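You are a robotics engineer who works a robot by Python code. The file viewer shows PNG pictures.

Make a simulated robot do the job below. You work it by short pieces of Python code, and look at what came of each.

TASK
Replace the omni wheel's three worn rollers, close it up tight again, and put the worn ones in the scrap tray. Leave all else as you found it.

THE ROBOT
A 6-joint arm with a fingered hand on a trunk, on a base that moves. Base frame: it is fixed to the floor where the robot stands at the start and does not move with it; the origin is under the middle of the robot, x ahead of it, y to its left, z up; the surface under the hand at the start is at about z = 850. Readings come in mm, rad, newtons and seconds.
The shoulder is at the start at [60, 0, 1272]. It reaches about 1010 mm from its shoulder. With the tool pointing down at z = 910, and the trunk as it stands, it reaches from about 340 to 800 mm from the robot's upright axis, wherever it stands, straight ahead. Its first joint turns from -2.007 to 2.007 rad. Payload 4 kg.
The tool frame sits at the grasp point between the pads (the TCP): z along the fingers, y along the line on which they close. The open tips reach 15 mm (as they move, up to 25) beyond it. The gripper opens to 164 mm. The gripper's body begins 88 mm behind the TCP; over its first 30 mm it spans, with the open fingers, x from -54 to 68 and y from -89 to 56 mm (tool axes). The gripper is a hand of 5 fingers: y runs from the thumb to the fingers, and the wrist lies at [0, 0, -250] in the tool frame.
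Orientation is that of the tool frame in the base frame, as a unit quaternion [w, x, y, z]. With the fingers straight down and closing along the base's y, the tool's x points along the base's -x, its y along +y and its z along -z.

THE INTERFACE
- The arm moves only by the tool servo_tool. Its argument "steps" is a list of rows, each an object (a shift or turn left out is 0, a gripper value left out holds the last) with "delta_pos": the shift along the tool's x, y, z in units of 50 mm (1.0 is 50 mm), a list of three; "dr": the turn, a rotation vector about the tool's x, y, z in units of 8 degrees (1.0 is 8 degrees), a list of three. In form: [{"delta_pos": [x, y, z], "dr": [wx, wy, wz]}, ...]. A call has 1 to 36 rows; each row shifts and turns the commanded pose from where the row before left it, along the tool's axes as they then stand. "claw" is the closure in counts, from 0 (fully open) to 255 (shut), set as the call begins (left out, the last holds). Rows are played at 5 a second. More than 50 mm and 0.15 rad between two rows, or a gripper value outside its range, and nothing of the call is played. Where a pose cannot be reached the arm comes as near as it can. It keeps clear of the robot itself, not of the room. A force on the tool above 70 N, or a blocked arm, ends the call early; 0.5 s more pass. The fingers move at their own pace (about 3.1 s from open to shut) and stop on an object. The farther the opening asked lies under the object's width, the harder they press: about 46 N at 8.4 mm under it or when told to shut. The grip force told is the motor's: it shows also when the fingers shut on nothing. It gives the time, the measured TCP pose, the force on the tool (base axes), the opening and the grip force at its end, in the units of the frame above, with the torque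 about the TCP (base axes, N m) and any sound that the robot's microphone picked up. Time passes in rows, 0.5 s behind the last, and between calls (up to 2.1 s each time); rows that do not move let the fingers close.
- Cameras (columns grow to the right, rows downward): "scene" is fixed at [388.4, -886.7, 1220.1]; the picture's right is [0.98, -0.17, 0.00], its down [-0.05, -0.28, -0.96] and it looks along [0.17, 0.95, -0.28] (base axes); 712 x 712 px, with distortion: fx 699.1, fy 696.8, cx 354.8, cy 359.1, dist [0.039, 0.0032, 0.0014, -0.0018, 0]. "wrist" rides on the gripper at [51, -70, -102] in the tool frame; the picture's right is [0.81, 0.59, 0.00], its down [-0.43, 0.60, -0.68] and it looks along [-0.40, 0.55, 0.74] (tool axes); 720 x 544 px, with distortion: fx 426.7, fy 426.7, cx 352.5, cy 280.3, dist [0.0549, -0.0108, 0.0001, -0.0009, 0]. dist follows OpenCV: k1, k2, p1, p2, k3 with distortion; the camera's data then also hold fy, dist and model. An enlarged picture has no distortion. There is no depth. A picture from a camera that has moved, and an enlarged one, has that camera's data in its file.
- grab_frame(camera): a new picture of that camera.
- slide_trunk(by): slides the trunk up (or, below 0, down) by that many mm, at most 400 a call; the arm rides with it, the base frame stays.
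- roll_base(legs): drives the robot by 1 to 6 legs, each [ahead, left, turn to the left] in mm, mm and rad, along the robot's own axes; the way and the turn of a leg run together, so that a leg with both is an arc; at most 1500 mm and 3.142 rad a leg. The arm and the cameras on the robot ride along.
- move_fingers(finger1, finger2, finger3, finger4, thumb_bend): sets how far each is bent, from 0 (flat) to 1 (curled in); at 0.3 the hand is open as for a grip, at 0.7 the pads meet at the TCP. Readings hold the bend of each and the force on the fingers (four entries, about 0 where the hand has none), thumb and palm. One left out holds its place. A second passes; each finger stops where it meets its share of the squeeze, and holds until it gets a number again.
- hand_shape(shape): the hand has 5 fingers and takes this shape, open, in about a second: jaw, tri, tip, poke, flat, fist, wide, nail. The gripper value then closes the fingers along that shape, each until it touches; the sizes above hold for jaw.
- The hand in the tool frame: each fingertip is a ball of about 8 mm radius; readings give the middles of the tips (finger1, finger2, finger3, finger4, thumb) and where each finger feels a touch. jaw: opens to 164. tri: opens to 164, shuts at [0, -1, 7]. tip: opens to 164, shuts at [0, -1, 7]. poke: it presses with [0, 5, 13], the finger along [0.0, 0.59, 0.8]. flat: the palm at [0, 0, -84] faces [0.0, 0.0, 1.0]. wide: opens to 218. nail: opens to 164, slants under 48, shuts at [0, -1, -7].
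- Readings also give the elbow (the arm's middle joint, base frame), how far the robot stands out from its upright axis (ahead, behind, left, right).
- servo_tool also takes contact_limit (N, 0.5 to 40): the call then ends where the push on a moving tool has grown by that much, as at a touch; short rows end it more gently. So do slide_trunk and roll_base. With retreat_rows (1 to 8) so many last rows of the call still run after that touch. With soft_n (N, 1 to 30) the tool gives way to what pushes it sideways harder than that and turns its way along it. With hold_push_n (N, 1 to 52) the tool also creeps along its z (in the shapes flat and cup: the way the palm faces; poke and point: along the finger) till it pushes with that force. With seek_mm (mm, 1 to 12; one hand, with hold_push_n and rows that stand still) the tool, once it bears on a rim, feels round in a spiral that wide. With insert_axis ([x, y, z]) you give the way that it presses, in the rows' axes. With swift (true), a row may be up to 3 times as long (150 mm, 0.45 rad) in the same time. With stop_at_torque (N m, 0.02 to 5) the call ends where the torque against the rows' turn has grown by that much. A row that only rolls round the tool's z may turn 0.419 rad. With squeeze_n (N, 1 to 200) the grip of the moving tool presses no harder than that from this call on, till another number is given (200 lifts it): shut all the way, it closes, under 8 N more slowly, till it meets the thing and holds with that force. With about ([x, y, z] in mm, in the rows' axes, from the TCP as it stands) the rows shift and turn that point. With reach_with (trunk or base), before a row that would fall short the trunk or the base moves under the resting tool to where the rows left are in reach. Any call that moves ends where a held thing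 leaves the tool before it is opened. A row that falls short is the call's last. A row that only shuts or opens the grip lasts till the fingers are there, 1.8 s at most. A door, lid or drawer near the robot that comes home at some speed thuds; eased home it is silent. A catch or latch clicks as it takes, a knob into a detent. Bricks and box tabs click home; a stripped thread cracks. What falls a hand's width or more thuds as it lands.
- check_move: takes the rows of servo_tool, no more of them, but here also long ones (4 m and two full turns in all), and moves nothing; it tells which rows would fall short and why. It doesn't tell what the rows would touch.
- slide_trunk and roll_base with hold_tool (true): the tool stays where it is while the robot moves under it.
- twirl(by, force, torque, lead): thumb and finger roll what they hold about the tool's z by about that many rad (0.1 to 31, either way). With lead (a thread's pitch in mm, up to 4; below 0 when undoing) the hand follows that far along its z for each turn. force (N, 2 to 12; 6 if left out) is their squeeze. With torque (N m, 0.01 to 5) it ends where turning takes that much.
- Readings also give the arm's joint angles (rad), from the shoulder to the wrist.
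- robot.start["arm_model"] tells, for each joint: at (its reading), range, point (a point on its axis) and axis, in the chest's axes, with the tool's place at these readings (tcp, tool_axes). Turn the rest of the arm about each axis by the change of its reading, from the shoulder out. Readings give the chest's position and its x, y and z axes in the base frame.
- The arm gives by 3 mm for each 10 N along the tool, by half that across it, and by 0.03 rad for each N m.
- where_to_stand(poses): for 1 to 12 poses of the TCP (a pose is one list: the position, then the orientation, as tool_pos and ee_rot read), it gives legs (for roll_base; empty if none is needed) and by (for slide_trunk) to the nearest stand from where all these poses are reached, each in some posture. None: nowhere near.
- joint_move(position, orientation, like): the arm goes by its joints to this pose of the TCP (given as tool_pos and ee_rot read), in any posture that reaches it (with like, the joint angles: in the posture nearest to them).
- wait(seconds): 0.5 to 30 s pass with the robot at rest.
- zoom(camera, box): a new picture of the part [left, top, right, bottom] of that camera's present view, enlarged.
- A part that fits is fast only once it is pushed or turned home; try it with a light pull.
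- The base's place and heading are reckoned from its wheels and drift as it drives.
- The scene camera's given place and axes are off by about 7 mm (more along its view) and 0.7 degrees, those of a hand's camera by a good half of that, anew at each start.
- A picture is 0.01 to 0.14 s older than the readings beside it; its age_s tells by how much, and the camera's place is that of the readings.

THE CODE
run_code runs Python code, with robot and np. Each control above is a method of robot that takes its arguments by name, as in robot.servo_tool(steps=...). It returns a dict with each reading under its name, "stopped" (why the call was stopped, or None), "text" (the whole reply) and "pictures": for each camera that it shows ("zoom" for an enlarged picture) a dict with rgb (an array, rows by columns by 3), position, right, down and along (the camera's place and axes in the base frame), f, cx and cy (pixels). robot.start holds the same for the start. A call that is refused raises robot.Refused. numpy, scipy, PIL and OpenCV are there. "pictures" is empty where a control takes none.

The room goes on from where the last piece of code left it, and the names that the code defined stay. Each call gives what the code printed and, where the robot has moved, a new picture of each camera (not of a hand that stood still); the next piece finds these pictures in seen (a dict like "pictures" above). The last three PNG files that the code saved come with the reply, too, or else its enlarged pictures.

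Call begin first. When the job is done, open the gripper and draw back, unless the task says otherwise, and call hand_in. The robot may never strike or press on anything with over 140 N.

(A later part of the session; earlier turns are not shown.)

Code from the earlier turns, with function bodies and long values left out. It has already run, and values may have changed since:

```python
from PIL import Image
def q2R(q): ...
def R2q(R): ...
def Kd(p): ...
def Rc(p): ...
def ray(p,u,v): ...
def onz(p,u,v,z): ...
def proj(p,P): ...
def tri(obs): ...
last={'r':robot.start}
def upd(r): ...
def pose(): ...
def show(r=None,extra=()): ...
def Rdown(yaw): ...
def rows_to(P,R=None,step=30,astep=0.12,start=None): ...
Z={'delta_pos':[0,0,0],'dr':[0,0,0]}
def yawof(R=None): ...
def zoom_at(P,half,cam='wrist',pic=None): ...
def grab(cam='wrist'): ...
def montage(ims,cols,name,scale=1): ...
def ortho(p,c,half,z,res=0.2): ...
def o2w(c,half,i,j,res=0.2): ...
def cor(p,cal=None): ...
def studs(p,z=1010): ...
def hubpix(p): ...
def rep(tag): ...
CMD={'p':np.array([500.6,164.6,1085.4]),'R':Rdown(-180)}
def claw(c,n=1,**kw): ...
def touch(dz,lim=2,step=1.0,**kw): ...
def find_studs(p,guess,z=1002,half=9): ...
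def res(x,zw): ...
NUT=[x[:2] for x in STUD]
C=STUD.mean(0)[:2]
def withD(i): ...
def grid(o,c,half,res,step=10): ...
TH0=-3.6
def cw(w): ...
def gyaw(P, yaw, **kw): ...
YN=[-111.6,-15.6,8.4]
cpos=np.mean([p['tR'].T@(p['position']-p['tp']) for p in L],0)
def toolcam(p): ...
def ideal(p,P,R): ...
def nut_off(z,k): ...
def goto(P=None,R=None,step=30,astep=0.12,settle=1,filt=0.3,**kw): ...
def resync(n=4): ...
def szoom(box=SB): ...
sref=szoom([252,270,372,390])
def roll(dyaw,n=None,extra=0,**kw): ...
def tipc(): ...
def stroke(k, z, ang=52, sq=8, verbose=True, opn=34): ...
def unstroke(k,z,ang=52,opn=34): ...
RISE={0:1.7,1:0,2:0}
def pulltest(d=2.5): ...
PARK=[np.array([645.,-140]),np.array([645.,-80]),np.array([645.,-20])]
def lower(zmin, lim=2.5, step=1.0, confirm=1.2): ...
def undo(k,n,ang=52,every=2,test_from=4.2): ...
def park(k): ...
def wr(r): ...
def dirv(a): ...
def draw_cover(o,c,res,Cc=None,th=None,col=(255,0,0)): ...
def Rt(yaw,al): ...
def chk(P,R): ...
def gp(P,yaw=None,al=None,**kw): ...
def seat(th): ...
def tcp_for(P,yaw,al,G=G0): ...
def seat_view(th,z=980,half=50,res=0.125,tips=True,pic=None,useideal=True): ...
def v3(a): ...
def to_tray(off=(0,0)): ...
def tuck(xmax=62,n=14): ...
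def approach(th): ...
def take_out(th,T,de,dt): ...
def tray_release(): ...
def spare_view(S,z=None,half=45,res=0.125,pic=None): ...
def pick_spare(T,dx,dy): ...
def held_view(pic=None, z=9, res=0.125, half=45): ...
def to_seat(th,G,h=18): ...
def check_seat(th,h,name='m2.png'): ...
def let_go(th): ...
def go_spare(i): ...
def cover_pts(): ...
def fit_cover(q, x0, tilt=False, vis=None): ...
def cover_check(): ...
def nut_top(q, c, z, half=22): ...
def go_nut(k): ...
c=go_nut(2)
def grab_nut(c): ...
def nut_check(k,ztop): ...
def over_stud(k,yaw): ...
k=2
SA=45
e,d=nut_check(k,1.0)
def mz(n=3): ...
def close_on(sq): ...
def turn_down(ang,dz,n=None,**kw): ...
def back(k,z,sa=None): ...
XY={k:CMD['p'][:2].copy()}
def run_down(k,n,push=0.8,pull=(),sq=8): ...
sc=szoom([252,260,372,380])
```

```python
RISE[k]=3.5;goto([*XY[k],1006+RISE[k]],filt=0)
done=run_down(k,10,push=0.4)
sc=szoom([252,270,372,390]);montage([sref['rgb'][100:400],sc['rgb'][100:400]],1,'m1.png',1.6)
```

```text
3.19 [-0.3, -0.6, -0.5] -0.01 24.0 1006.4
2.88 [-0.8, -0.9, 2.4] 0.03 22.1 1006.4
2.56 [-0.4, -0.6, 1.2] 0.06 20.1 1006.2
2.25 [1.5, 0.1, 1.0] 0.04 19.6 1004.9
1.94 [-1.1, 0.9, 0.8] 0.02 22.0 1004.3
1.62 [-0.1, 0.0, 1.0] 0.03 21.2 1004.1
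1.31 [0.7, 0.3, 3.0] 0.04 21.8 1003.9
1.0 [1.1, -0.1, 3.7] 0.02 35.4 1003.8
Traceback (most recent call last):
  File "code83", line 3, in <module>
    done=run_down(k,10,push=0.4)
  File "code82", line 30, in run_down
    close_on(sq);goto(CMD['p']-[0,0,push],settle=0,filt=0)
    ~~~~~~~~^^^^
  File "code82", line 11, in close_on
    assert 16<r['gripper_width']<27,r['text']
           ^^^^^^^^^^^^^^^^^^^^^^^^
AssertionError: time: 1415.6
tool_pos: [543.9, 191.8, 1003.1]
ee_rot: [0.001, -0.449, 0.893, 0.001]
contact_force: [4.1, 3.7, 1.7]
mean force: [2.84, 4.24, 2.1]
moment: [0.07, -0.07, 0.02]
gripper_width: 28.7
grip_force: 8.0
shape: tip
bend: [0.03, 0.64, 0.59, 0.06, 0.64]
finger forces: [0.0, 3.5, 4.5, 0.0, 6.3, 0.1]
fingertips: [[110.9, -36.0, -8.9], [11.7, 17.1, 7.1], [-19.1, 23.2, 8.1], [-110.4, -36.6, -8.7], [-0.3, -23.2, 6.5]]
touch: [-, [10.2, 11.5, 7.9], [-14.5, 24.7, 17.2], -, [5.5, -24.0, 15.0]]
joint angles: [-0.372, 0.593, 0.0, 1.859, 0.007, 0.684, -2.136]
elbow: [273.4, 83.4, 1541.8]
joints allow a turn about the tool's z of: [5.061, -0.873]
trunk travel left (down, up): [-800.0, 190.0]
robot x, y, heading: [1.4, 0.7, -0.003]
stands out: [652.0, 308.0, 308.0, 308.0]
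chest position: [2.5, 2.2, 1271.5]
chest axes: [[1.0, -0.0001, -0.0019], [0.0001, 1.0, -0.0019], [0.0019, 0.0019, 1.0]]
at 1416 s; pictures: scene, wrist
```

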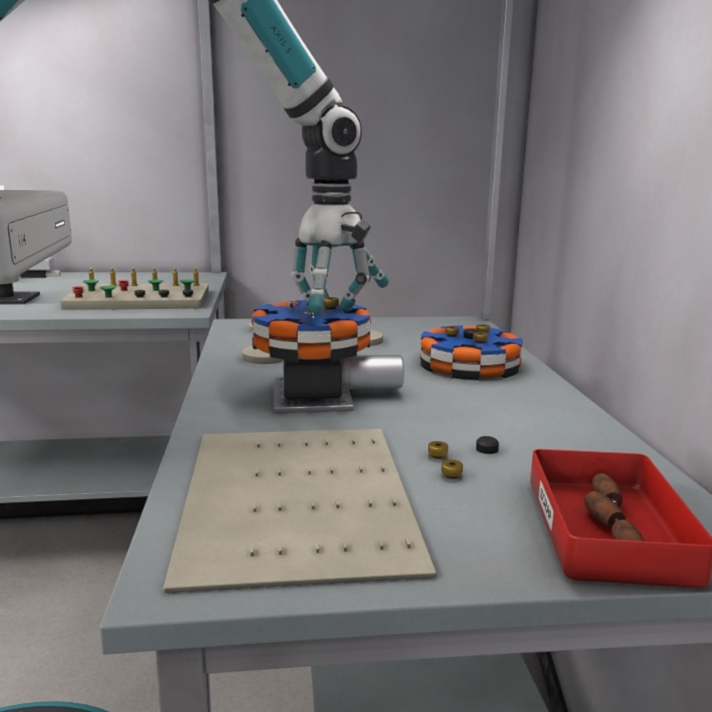

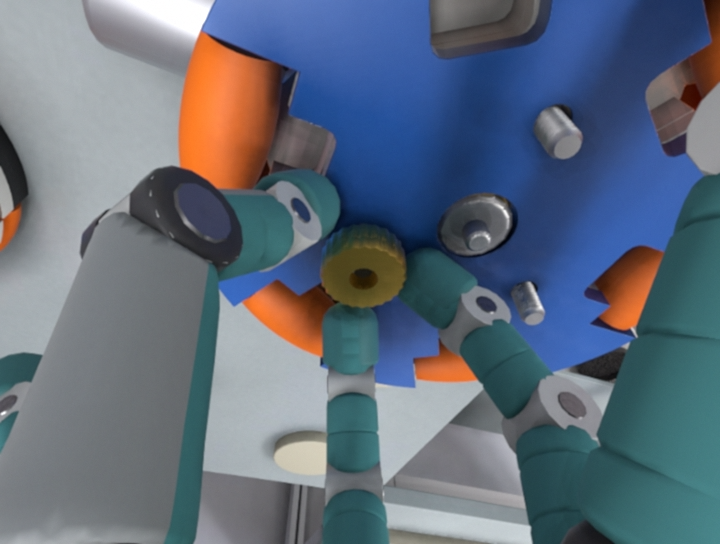

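```python
gp(CMD['p']+[0,0,3],settle=0,filt=0,claw=cw(38))
gp(CMD['p']+[0,0,22],step=5,settle=3,filt=0);show();print(CMD['p'],CMD['yaw'],yawof())
def localise(n=2,apply=True):
    ds=[]
    for i in range(n):
        if i: 
            gp(CMD['p']+[0,0,6],settle=0,filt=0);gp(CMD['p']-[0,0,6],step=3,settle=2,filt=0)
        w=grab();q=ideal(w,CMD['p'],CMD['R'])
        x,m,e=fit_cover(q,[*C,988,TH0,0,0]);x,m,e=fit_cover(q,x)
        d=np.r_[C,988.3]-x[:3];d2=np.array(last['r']['tool_pos'])-CMD['p'];d3=w['position']-CMD['R']@cpos-CMD['p']
        print('by cover',d,m,round(e,2),'by reading',d2,d3);ds.append((2*d+d2+d3)/4)
    d=np.mean(ds,0)
    if apply: CMD['p']=CMD['p']+d
    return d
print(localise(3))
sc=szoom([252,270,372,390]);montage([sref['rgb'][100:400],sc['rgb'][100:400]],1,'m1.png',1.6)
```

```text
t 1418.0 pos [542.0, 189.5, 1027.5] q [-0.001, -0.45, 0.893, 0.0] F [0.5, 0.3, -0.4] M [0.0, -0.03, 0.04] w 38.1 gf 0.1 stopped None
[ 542.351  188.986 1032.   ] 53.4 53.488794356642785
by cover [ 0.439  1.13  -4.75 ] 72 0.44 by reading [-0.351  0.514 -4.5  ] [ 0.884  0.594 -6.103]
by cover [-0.102  0.957 -4.108] 72 0.5 by reading [-0.951  0.214 -3.3  ] [-1.016  1.294 -4.503]
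by cover [ 0.196  1.559 -4.546] 73 0.45 by reading [-0.051  0.914 -4.7  ] [-0.816  1.094 -4.403]
[-0.103  0.993 -4.527]
at 1421 s; pictures: scene, wrist, m1.png
```

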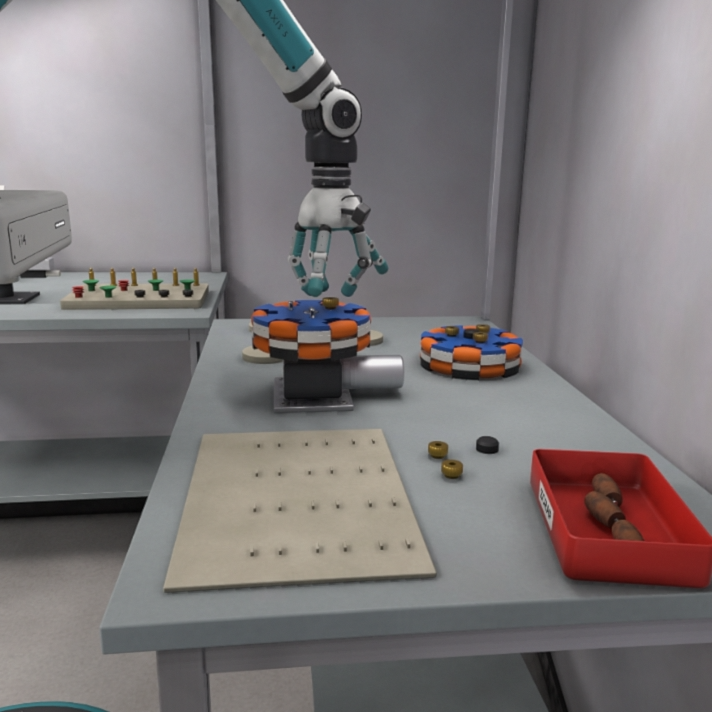

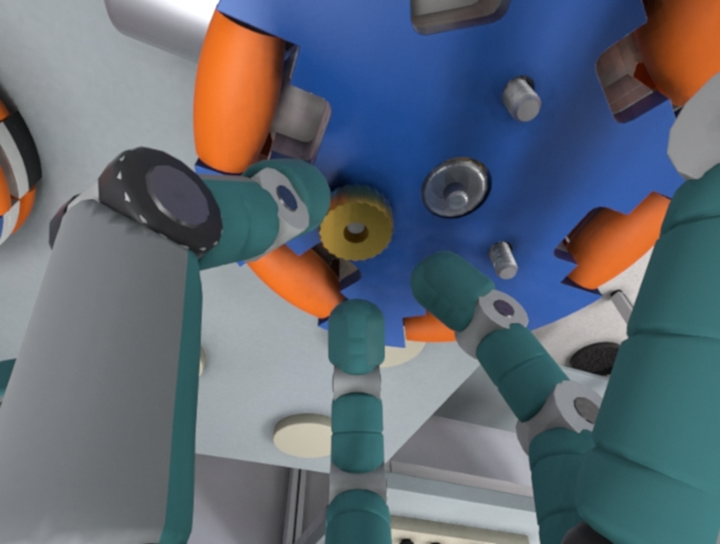

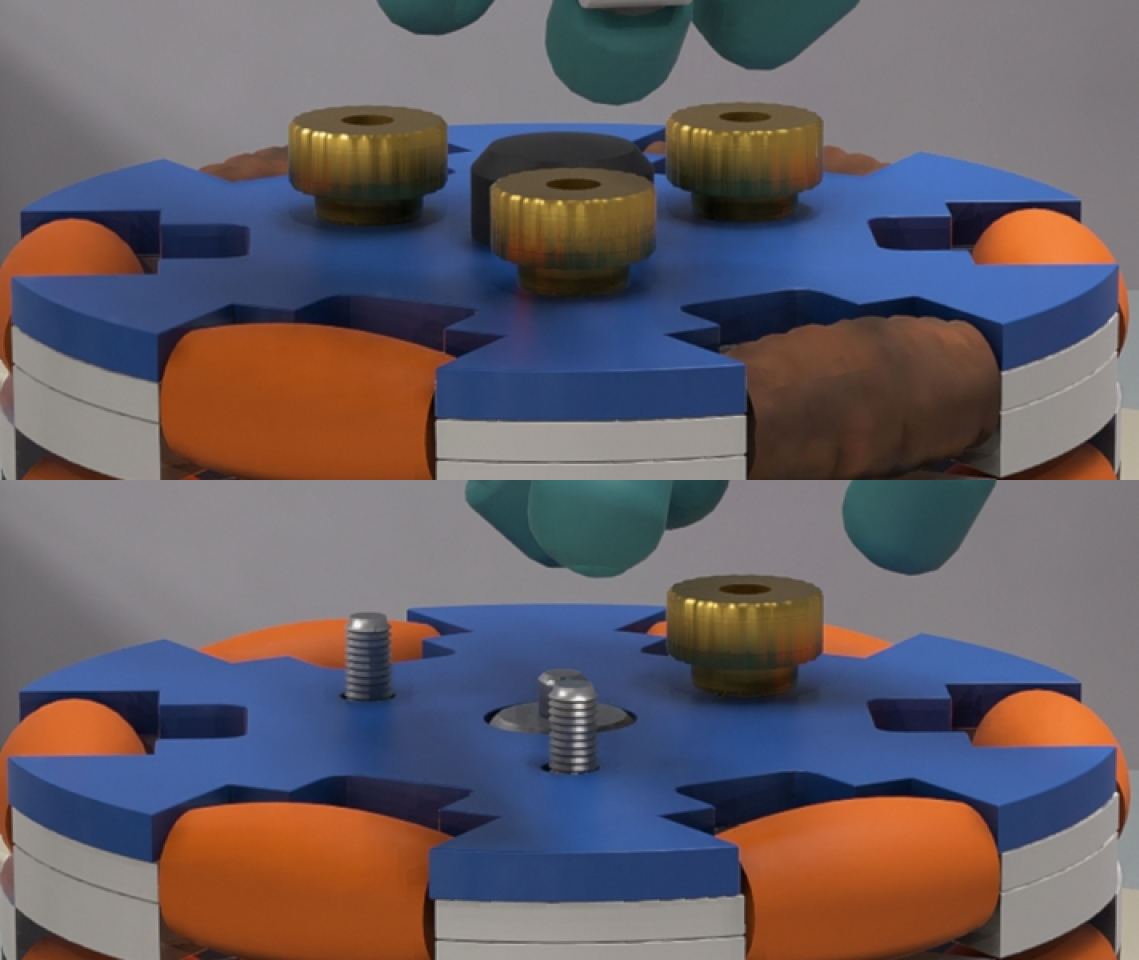

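```python
RISE[2]=1.2
c=go_nut(1)
assert np.linalg.norm(c-PARK[1])<5
grab_nut(c)
k=1
over_stud(k,YN[k]+SA)
e,d=nut_check(k,1.0)
```

```text
t 1430.3 pos [644.5, -80.4, 887.4] q [-0.001, 0.706, 0.708, 0.0] F [-0.4, -0.3, 0.5] M [0.0, 0.02, 0.02] w 42.1 gf 0.1 stopped None
[-0.15  0.85] 0.7923187017440796
t 1433.3 pos [645.0, -79.1, 865.6] q [-0.001, 0.706, 0.708, 0.0] F [-0.6, -0.2, 0.3] M [-0.01, -0.05, 0.01] w 35.5 gf 0.1 stopped None
   finger forces [0.0, 0.0, 0.1, 0.1, 0.0, 0.1]
t 1435.8 pos [644.9, -79.1, 865.5] q [-0.001, 0.706, 0.708, 0.0] F [-0.3, -0.2, -0.2] M [0.04, 0.0, 0.04] w 20.7 gf 8.5 stopped None
   fingertips [[96.6, -32.0, 1.7], [10.8, 14.8, 5.8], [-11.1, 15.8, 6.7], [-90.6, -30.0, 5.0], [0.1, -17.9, 6.9]]
   touch [None, [7.8, 10.3, 6.1], [-8.3, 10.4, 7.4], None, [0.0, -13.2, 7.0]]
t 1446.8 pos [480.5, 192.8, 1023.2] q [0.0, -0.253, 0.967, 0.001] F [0.1, 0.0, 0.3] M [0.01, -0.05, 0.0] w 20.8 gf 7.9 stopped None
   touch [None, [8.1, 9.9, 6.4], [-8.2, 10.6, 7.5], None, [0.4, -13.4, 7.0]]
cover off [-0.114 -1.435  1.465] -0.33320349369388325 69 0.6452064929249943 nut in hand [0.75 1.45] 0.6745951175689697 nut - stud [1.099 2.795]
at 1447 s; pictures: scene, wrist, m1.png, m2.png
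```

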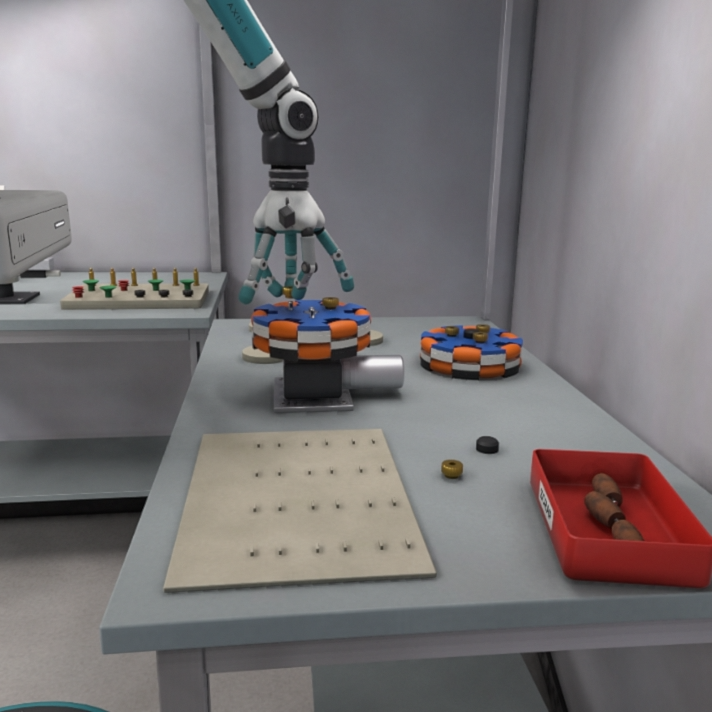

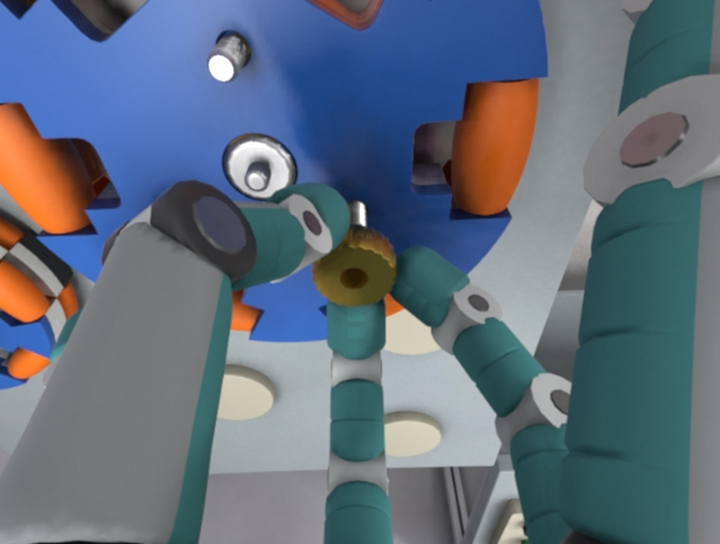

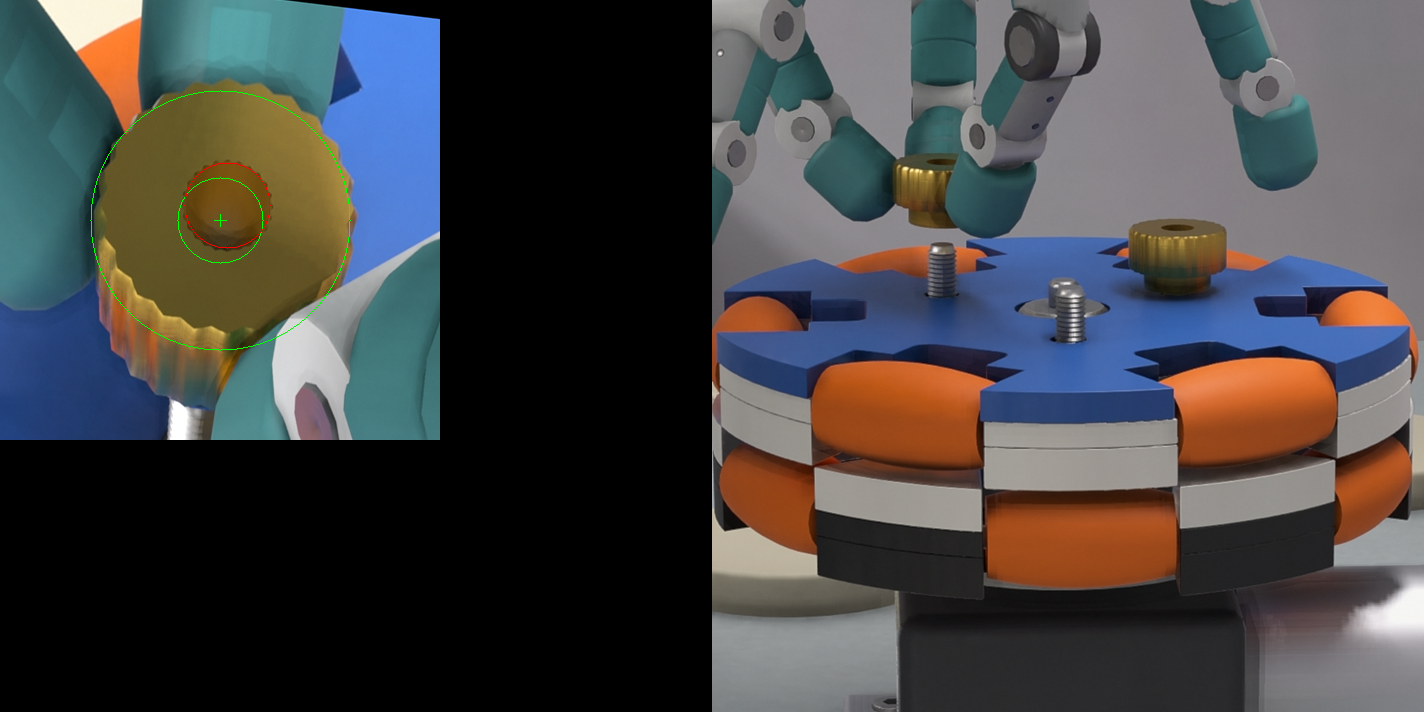

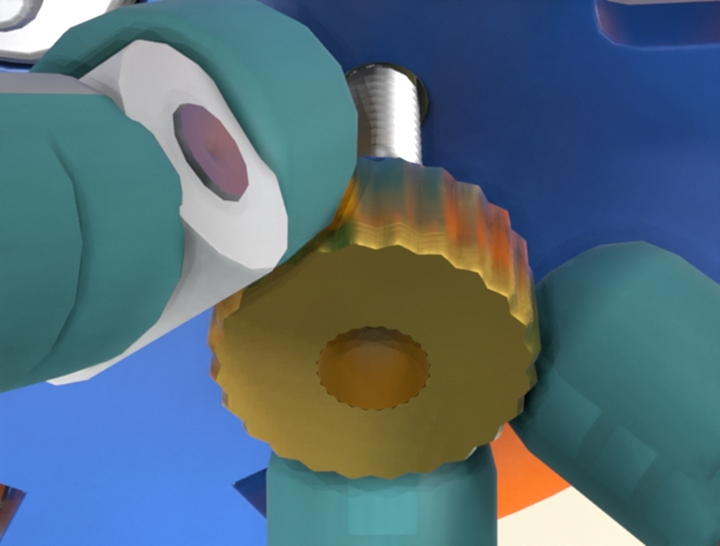

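```python
def back(k,z,sa=None):
    sa=SA if sa is None else sa
    claw(cw(34),1)
    goto([*XY[k],z],settle=0,filt=0)
    r=roll(YN[k]+sa-CMD['yaw'],extra=1)
    dz=r['tool_pos'][2]-CMD['p'][2]
    CMD['p']=CMD['p']+[0,0,0.4*dz]
    if abs(dz)>0.8: goto([*XY[k],z],settle=0,filt=0)
    return r
def seat_nut(k,dxy):
    gp([*(CMD['p'][:2]+dxy),CMD['p'][2]-0.5],settle=1,filt=0)
    r=lower(1006,lim=2.5,step=0.8);show(extra=['touch','finger forces']);print(CMD['p'])
    assert r['tool_pos'][2]<1013
    XY[k]=CMD['p'][:2].copy();RISE[k]=4.9
seat_nut(k,np.array([-0.2,-0.8]))
run_down(k,4,pull=(3,))
sc=szoom([252,270,372,390]);montage([sref['rgb'][100:400],sc['rgb'][100:400]],1,'m1.png',1.6)
```

```text
STOPPED stopped in row 21: the force on the tool changed by as much as was asked; the commanded pose now lies on the row's line, as far along as the tool got
t 1453.4 pos [480.2, 193.8, 1009.2] q [0.001, -0.253, 0.967, 0.0] F [0.8, -1.4, 2.7] M [-0.01, -0.01, -0.02] w 20.6 gf 8.3 stopped None
   touch [None, [8.1, 10.3, 5.9], [-7.7, 10.5, 6.9], None, [-0.2, -12.4, 7.3]]
   finger forces [0.0, 3.8, 5.0, 0.0, 9.1, 0.0]
[ 479.751  192.21  1008.7  ]
4.59 [1.5, 1.8, 2.4] 0.04 20.9 1007.7
4.28 [1.5, 1.8, -0.1] 0.07 22.0 1008.6
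3.96 [0.7, 3.1, 0.0] 0.05 23.6 1008.2
3.65 [1.4, 2.1, 2.5] -0.01 19.5 1009.6
   pull -3.05
at 1486 s; pictures: scene, wrist, m1.png
```

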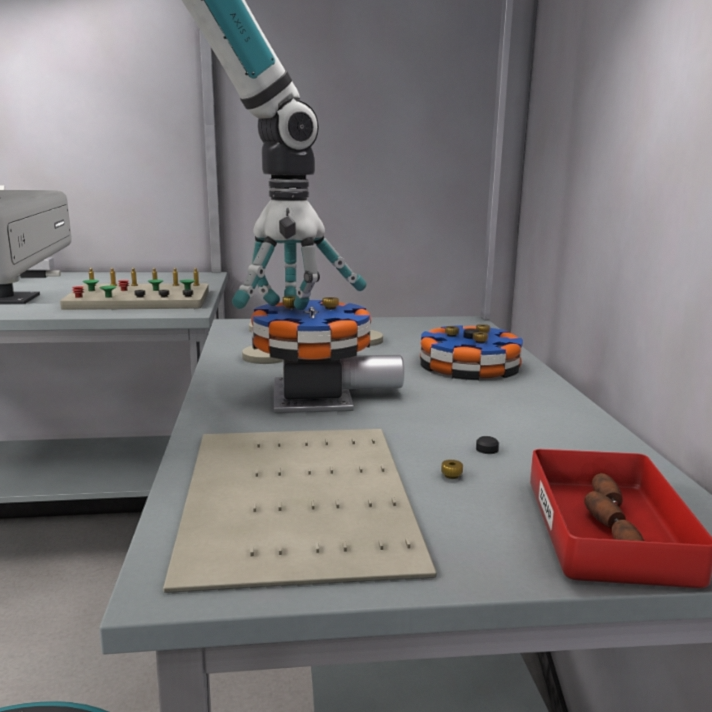

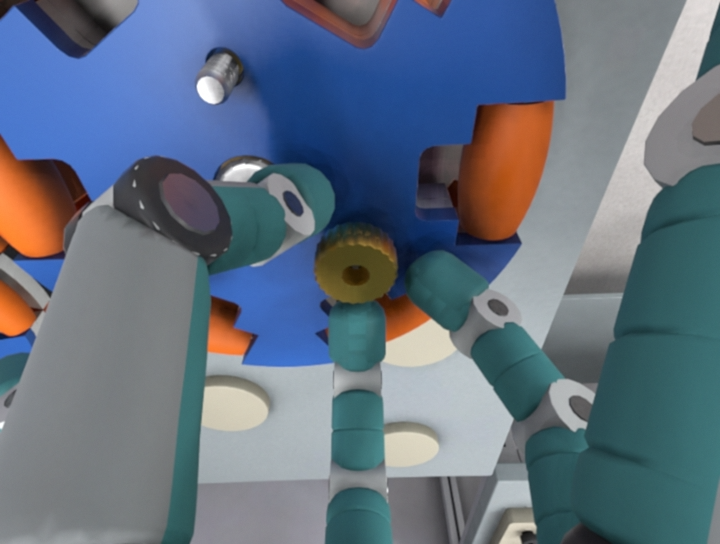

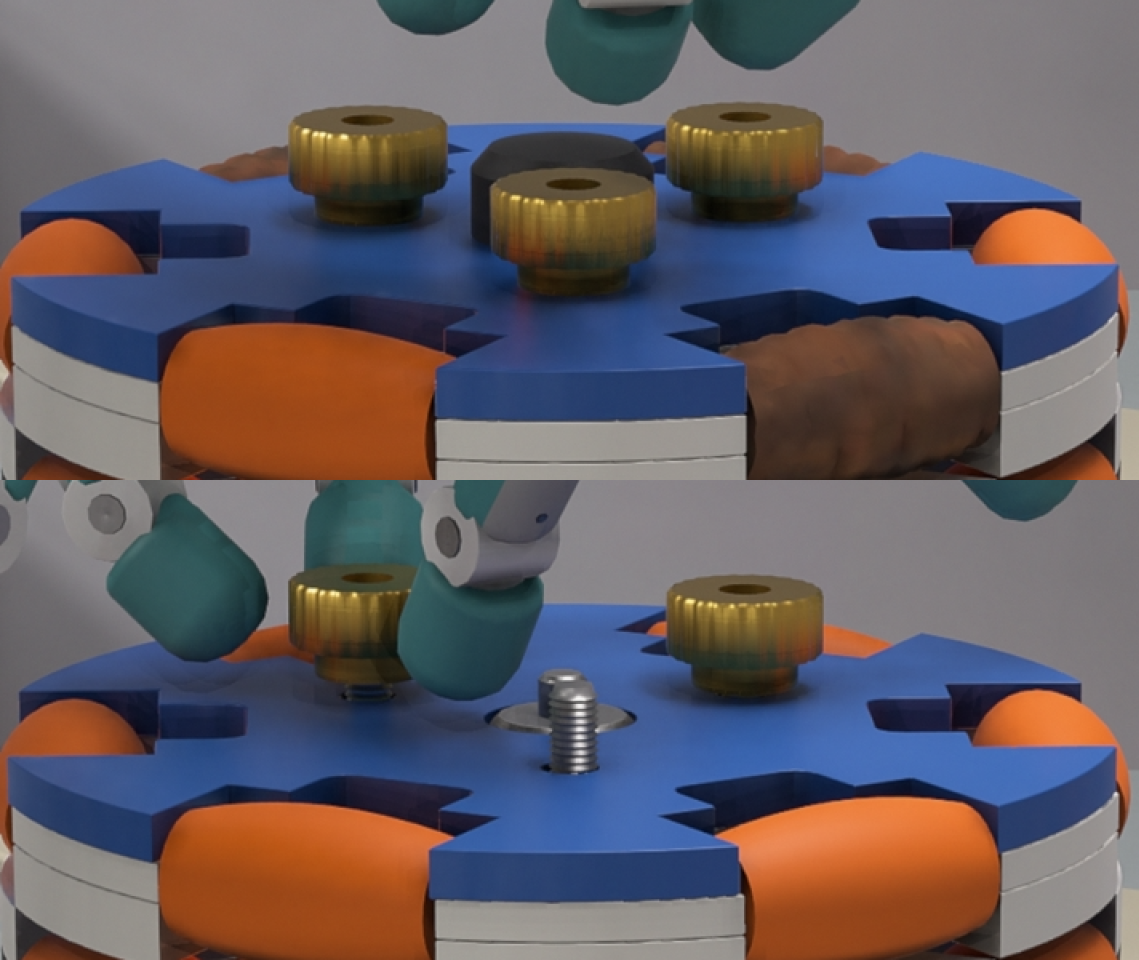

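```python
RISE[k]=3.85
done=run_down(k,9,push=0.3)
gp(CMD['p']+[0,0,25],step=5,settle=2)
sc=szoom([252,270,372,390]);montage([sref['rgb'][100:400],sc['rgb'][100:400]],1,'m3.png',1.6)
c=go_nut(0)
assert np.linalg.norm(c-PARK[0])<5
grab_nut(c)
k=0
over_stud(k,YN[k]+SA)
e,d=nut_check(k,1.0)
```

```text
3.54 [1.3, -1.9, 0.1] -0.01 19.9 1008.3
3.23 [2.2, 2.5, 0.2] 0.04 21.3 1007.3
2.91 [-0.1, -0.6, 0.2] -0.01 22.2 1008.4
2.6 [-0.3, 3.2, 3.1] 0.04 20.9 1007.5
2.29 [1.2, 4.4, -0.3] 0.02 19.6 1008.7
1.98 [0.7, 0.7, 0.5] 0.02 19.9 1008.1
1.66 [1.2, -1.9, 0.4] 0.01 20.7 1006.2
1.35 [1.6, 1.8, 0.9] -0.01 19.7 1006.0
1.04 [-0.4, -0.7, 0.0] 0.02 18.8 1006.6
t 1563.4 pos [645.1, -139.1, 888.3] q [-0.002, 0.705, 0.709, 0.002] F [0.9, -0.2, -0.4] M [0.01, 0.05, 0.01] w 41.5 gf 0.1 stopped None
[-0.15  0.95] 0.7822363972663879
t 1566.6 pos [647.5, -138.6, 866.3] q [-0.002, 0.705, 0.709, 0.002] F [-0.2, -0.2, -0.2] M [-0.04, -0.01, -0.01] w 36.7 gf 0.2 stopped None
   finger forces [0.1, 0.1, 0.1, 0.0, 0.0, 0.0]
t 1569.1 pos [647.5, -138.6, 866.4] q [-0.002, 0.705, 0.709, 0.002] F [0.5, -0.3, 0.4] M [-0.02, 0.0, 0.04] w 20.5 gf 5.7 stopped None
   fingertips [[95.5, -31.2, 1.1], [11.4, 15.1, 8.1], [-10.4, 14.5, 6.2], [-100.1, -32.5, 0.4], [0.1, -17.7, 6.5]]
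   touch [None, [7.4, 10.4, 6.6], [-7.7, 9.9, 6.5], None, [-0.8, -12.8, 7.1]]
t 1580.1 pos [508.2, 136.3, 1023.7] q [-0.001, 0.547, 0.837, 0.001] F [-0.3, -0.6, -1.0] M [0.0, -0.02, -0.02] w 19.6 gf 8.0 stopped None
   touch [None, [7.5, 9.9, 7.5], [-8.0, 10.1, 7.2], None, [0.2, -11.5, 6.7]]
cover off [ 0.367  0.921 -0.09 ] -0.6020516706729659 43 0.45910689672546495 nut in hand [0.65 0.25] 0.8874669671058655 nut - stud [ 0.495 -0.941]
at 1580 s; pictures: scene, wrist, m3.png, m1.png, m2.png
```

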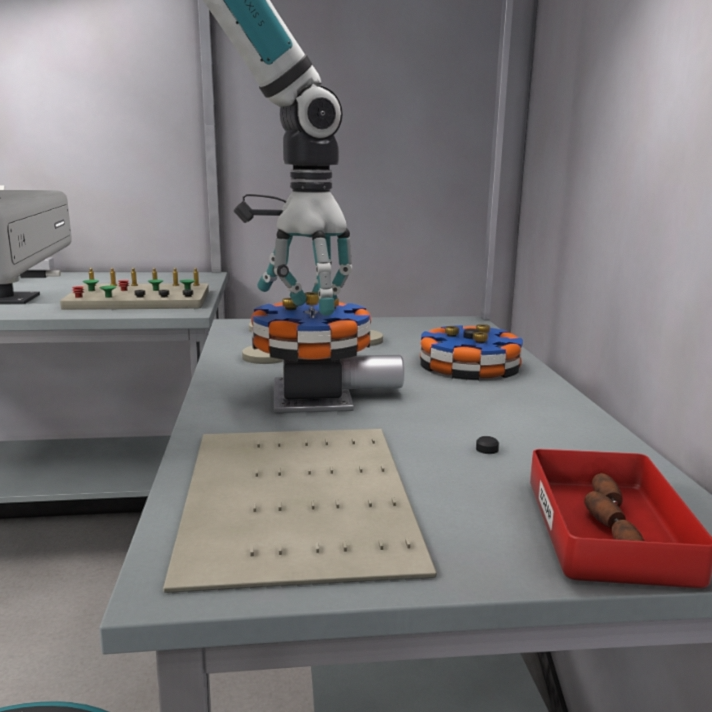

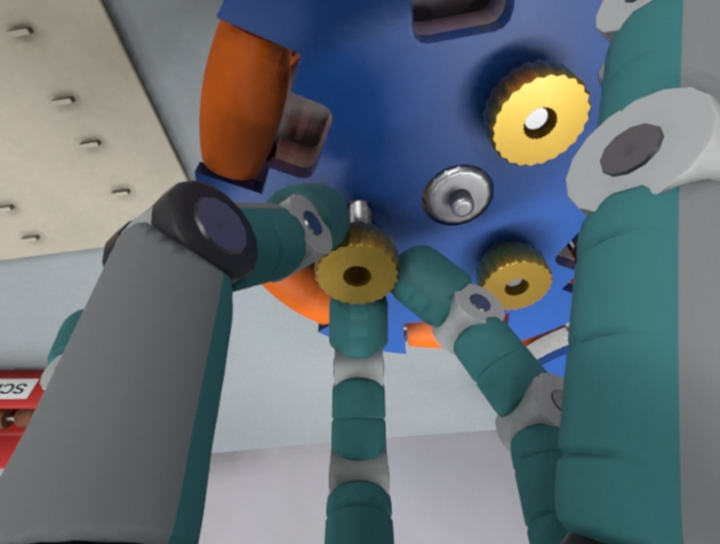

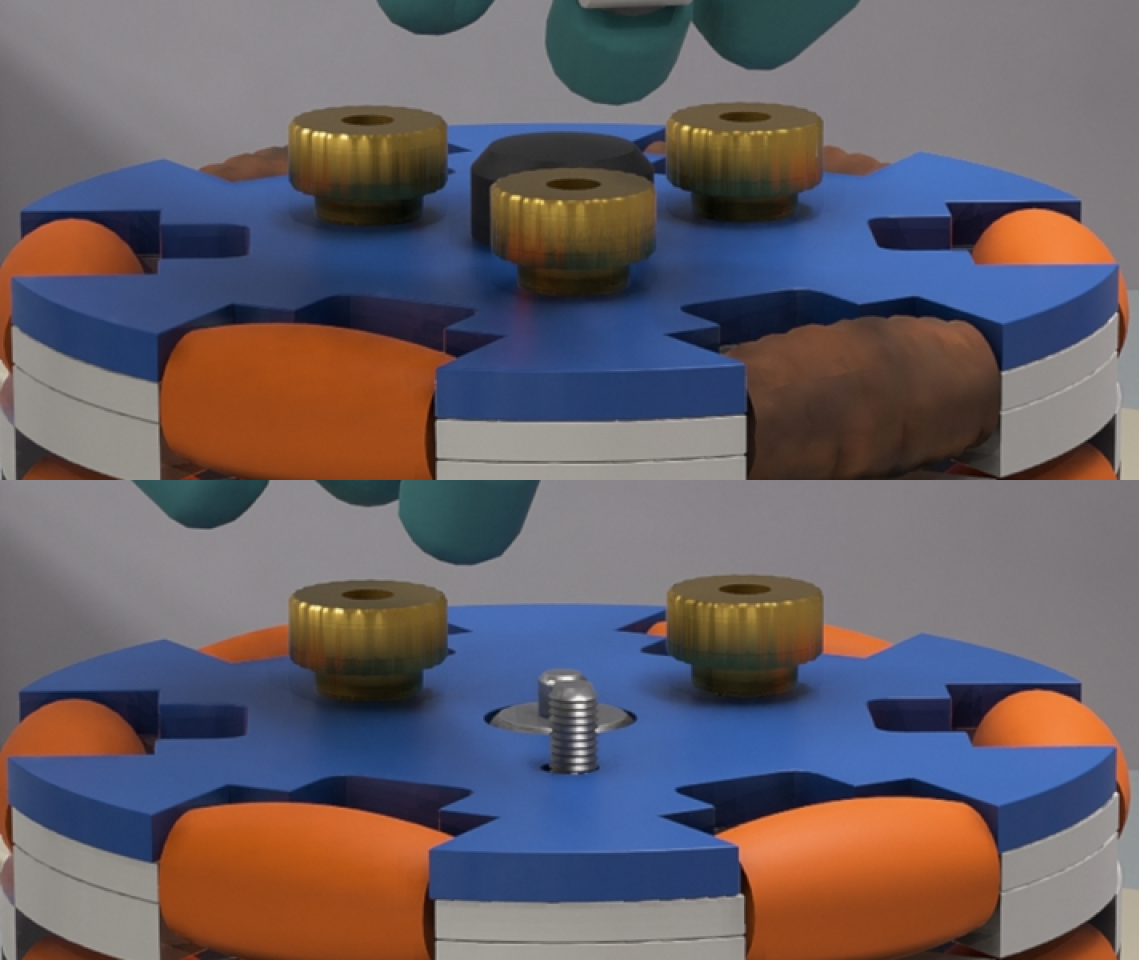

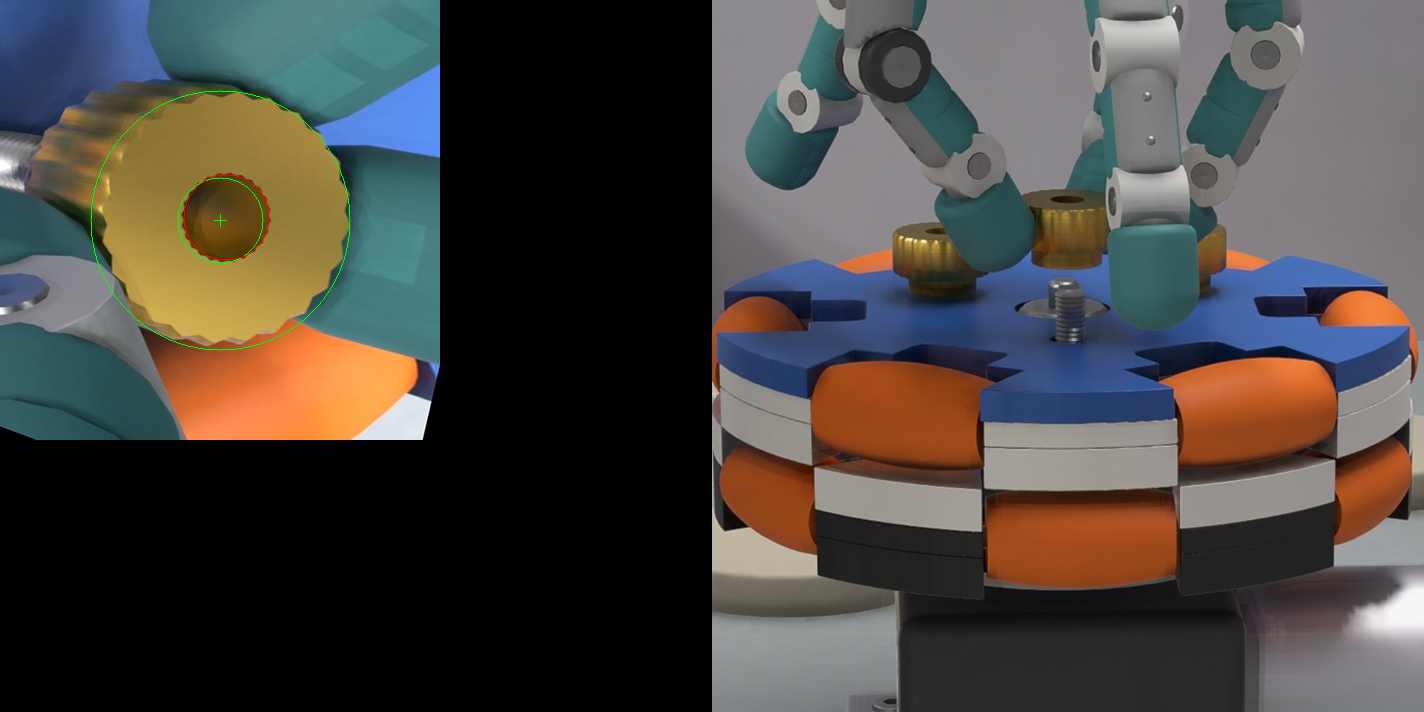

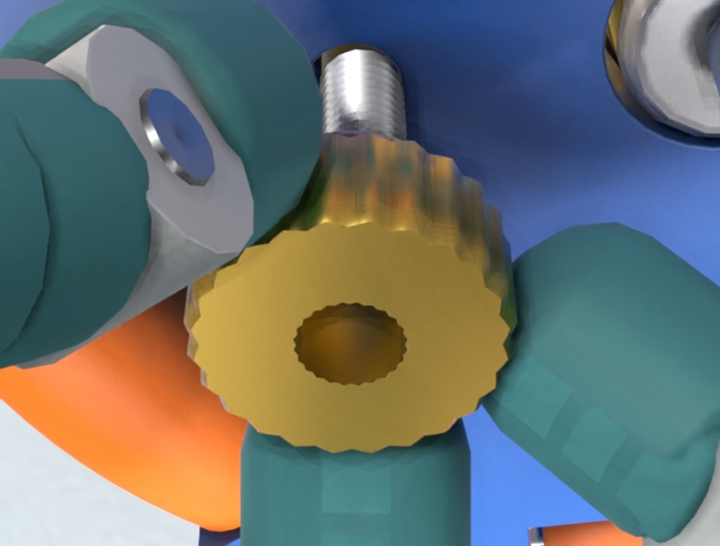

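```python
seat_nut(k,np.array([0.7,0.6]))
run_down(k,4,pull=(3,))
run_down(k,8,push=0.3)
gp(CMD['p']+[0,0,25],step=5,settle=2)
sc=szoom([252,270,372,390]);montage([sref['rgb'][100:400],sc['rgb'][100:400]],1,'m1.png',1.6)
```

```text
STOPPED stopped in row 20: the force on the tool changed by as much as was asked; the commanded pose now lies on the row's line, as far along as the tool got
t 1586.7 pos [508.6, 138.9, 1008.4] q [-0.001, 0.546, 0.838, 0.0] F [-1.8, -0.4, 2.0] M [-0.03, 0.03, 0.01] w 20.3 gf 7.9 stopped None
   touch [None, [8.2, 10.5, 5.5], [-7.8, 9.4, 6.8], None, [0.0, -13.5, 7.2]]
   finger forces [0.1, 3.0, 5.4, 0.1, 9.1, 0.0]
[ 508.407  137.53  1007.8  ]
4.59 [-3.4, -0.4, 1.5] 0.09 20.2 1008.1
4.28 [-2.4, -0.2, 1.9] 0.05 20.8 1010.1
3.96 [-0.4, -0.3, 0.0] 0.0 23.5 1009.9
3.65 [-0.3, 0.1, -0.1] 0.03 23.8 1009.0
   pull -3.91
3.34 [-2.5, 0.2, 0.3] 0.03 23.4 1007.5
3.03 [0.2, -0.8, 0.0] 0.04 20.9 1008.3
2.71 [0.0, 2.9, -0.2] 0.01 21.3 1007.0
2.4 [-0.5, -1.2, 0.9] -0.01 20.4 1006.3
2.09 [-2.0, -0.2, -0.4] 0.04 21.0 1007.4
1.78 [1.2, -1.6, -0.1] 0.02 20.8 1006.8
1.46 [-3.0, 1.9, -0.2] 0.01 20.4 1006.0
1.15 [-2.1, 0.2, 0.7] 0.03 21.9 1005.2
at 1680 s; pictures: scene, wrist, m1.png
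```

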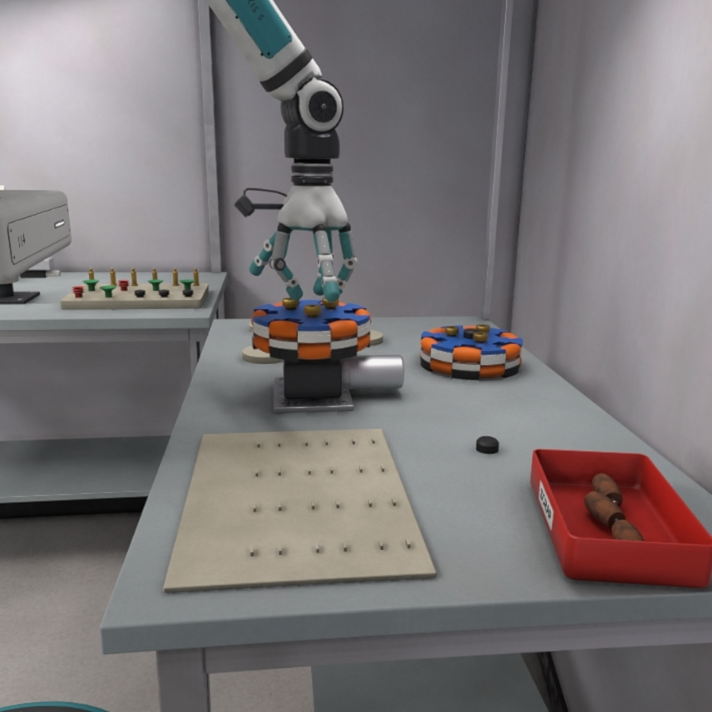

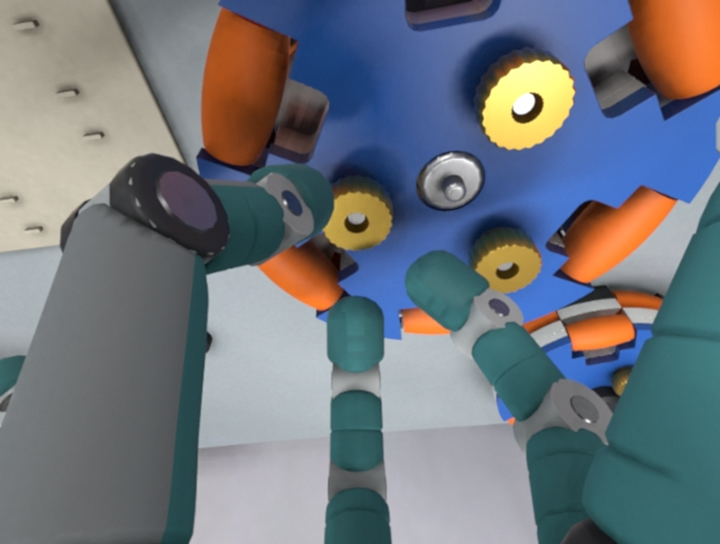

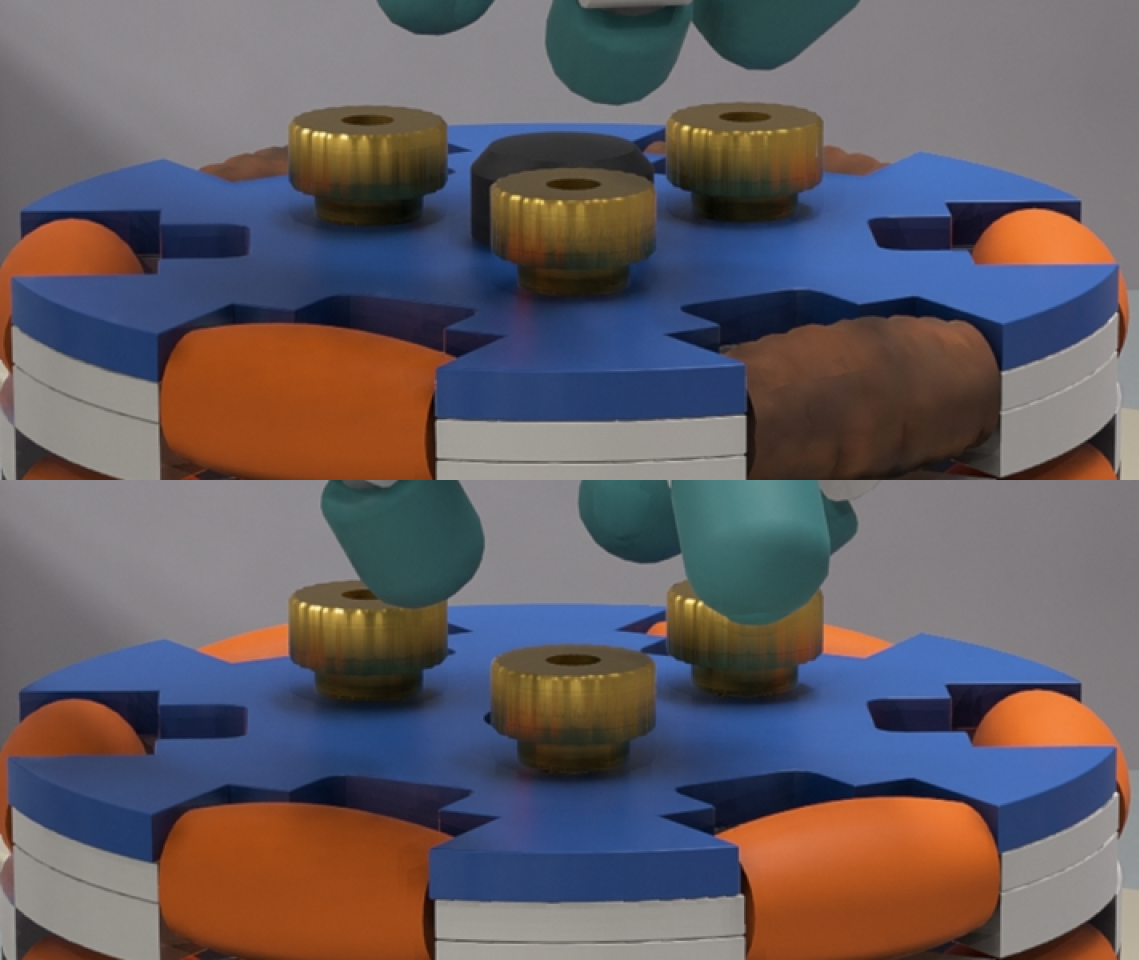

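```python
PT=C+76*dirv(-93.6)
gp([*CMD['p'][:2],1040],step=10)
gp([*PT,1040],-60,0,step=15,claw=248,settle=6)
gp([*PT,1010],step=8,settle=2)
r=lower(1000,lim=2.5,step=1);show(extra=['touch'])
def tabshift():
    sc=szoom([252,270,372,390])
    def edge(im,y0,y1):
        f=im[y0:y1].astype(np.float32);b=(f[...,2]-f[...,0]).mean(0)
        out=[]
        for a,c in [(262,285),(455,478)]:
            s=b[a:c];g=np.abs(np.diff(s));i=np.argmax(g);w=g[max(0,i-2):i+3];out.append(a+(np.arange(max(0,i-2),max(0,i-2)+len(w))*w).sum()/w.sum())
        return np.array(out)
    return (edge(sc['rgb'],338,356)-edge(sref['rgb'],338,356))*0.24,sc
print(tabshift()[0])
for i in range(6):
    r=gp(CMD['p']+[0.5,0,0],settle=2,filt=0);d,sc=tabshift();print(d,r['contact_force'])
    if d.mean()>-0.25: break
gp(CMD['p']+[0,0,30],step=5,settle=2,filt=0)
d,sc=tabshift();print(d)
montage([sref['rgb'][100:480],sc['rgb'][100:480]],1,'m1.png',1.5)
```

```text
STOPPED stopped in row 10: the force on the tool changed by as much as was asked; the commanded pose now lies on the row's line, as far along as the tool got
t 1687.1 pos [506.4, 96.9, 1003.0] q [-0.003, 0.5, 0.866, 0.001] F [0.4, 0.1, 1.6] M [-0.02, 0.01, -0.01] w 4.6 gf 0.0 stopped None
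   touch None
[-0.913 -0.957]
[-0.912 -0.959] [-0.8, -0.4, 0.0]
[-0.909 -0.962] [0.3, -1.0, -0.5]
[-0.913 -0.96 ] [0.2, 0.8, 0.4]
[-0.908 -0.959] [-0.2, -0.4, 0.8]
[-0.911 -0.961] [-0.3, 0.5, 0.1]
[-0.914 -0.961] [0.8, 0.2, -0.3]
[-0.906 -0.958]
at 1693 s; pictures: scene, wrist, m1.png
```

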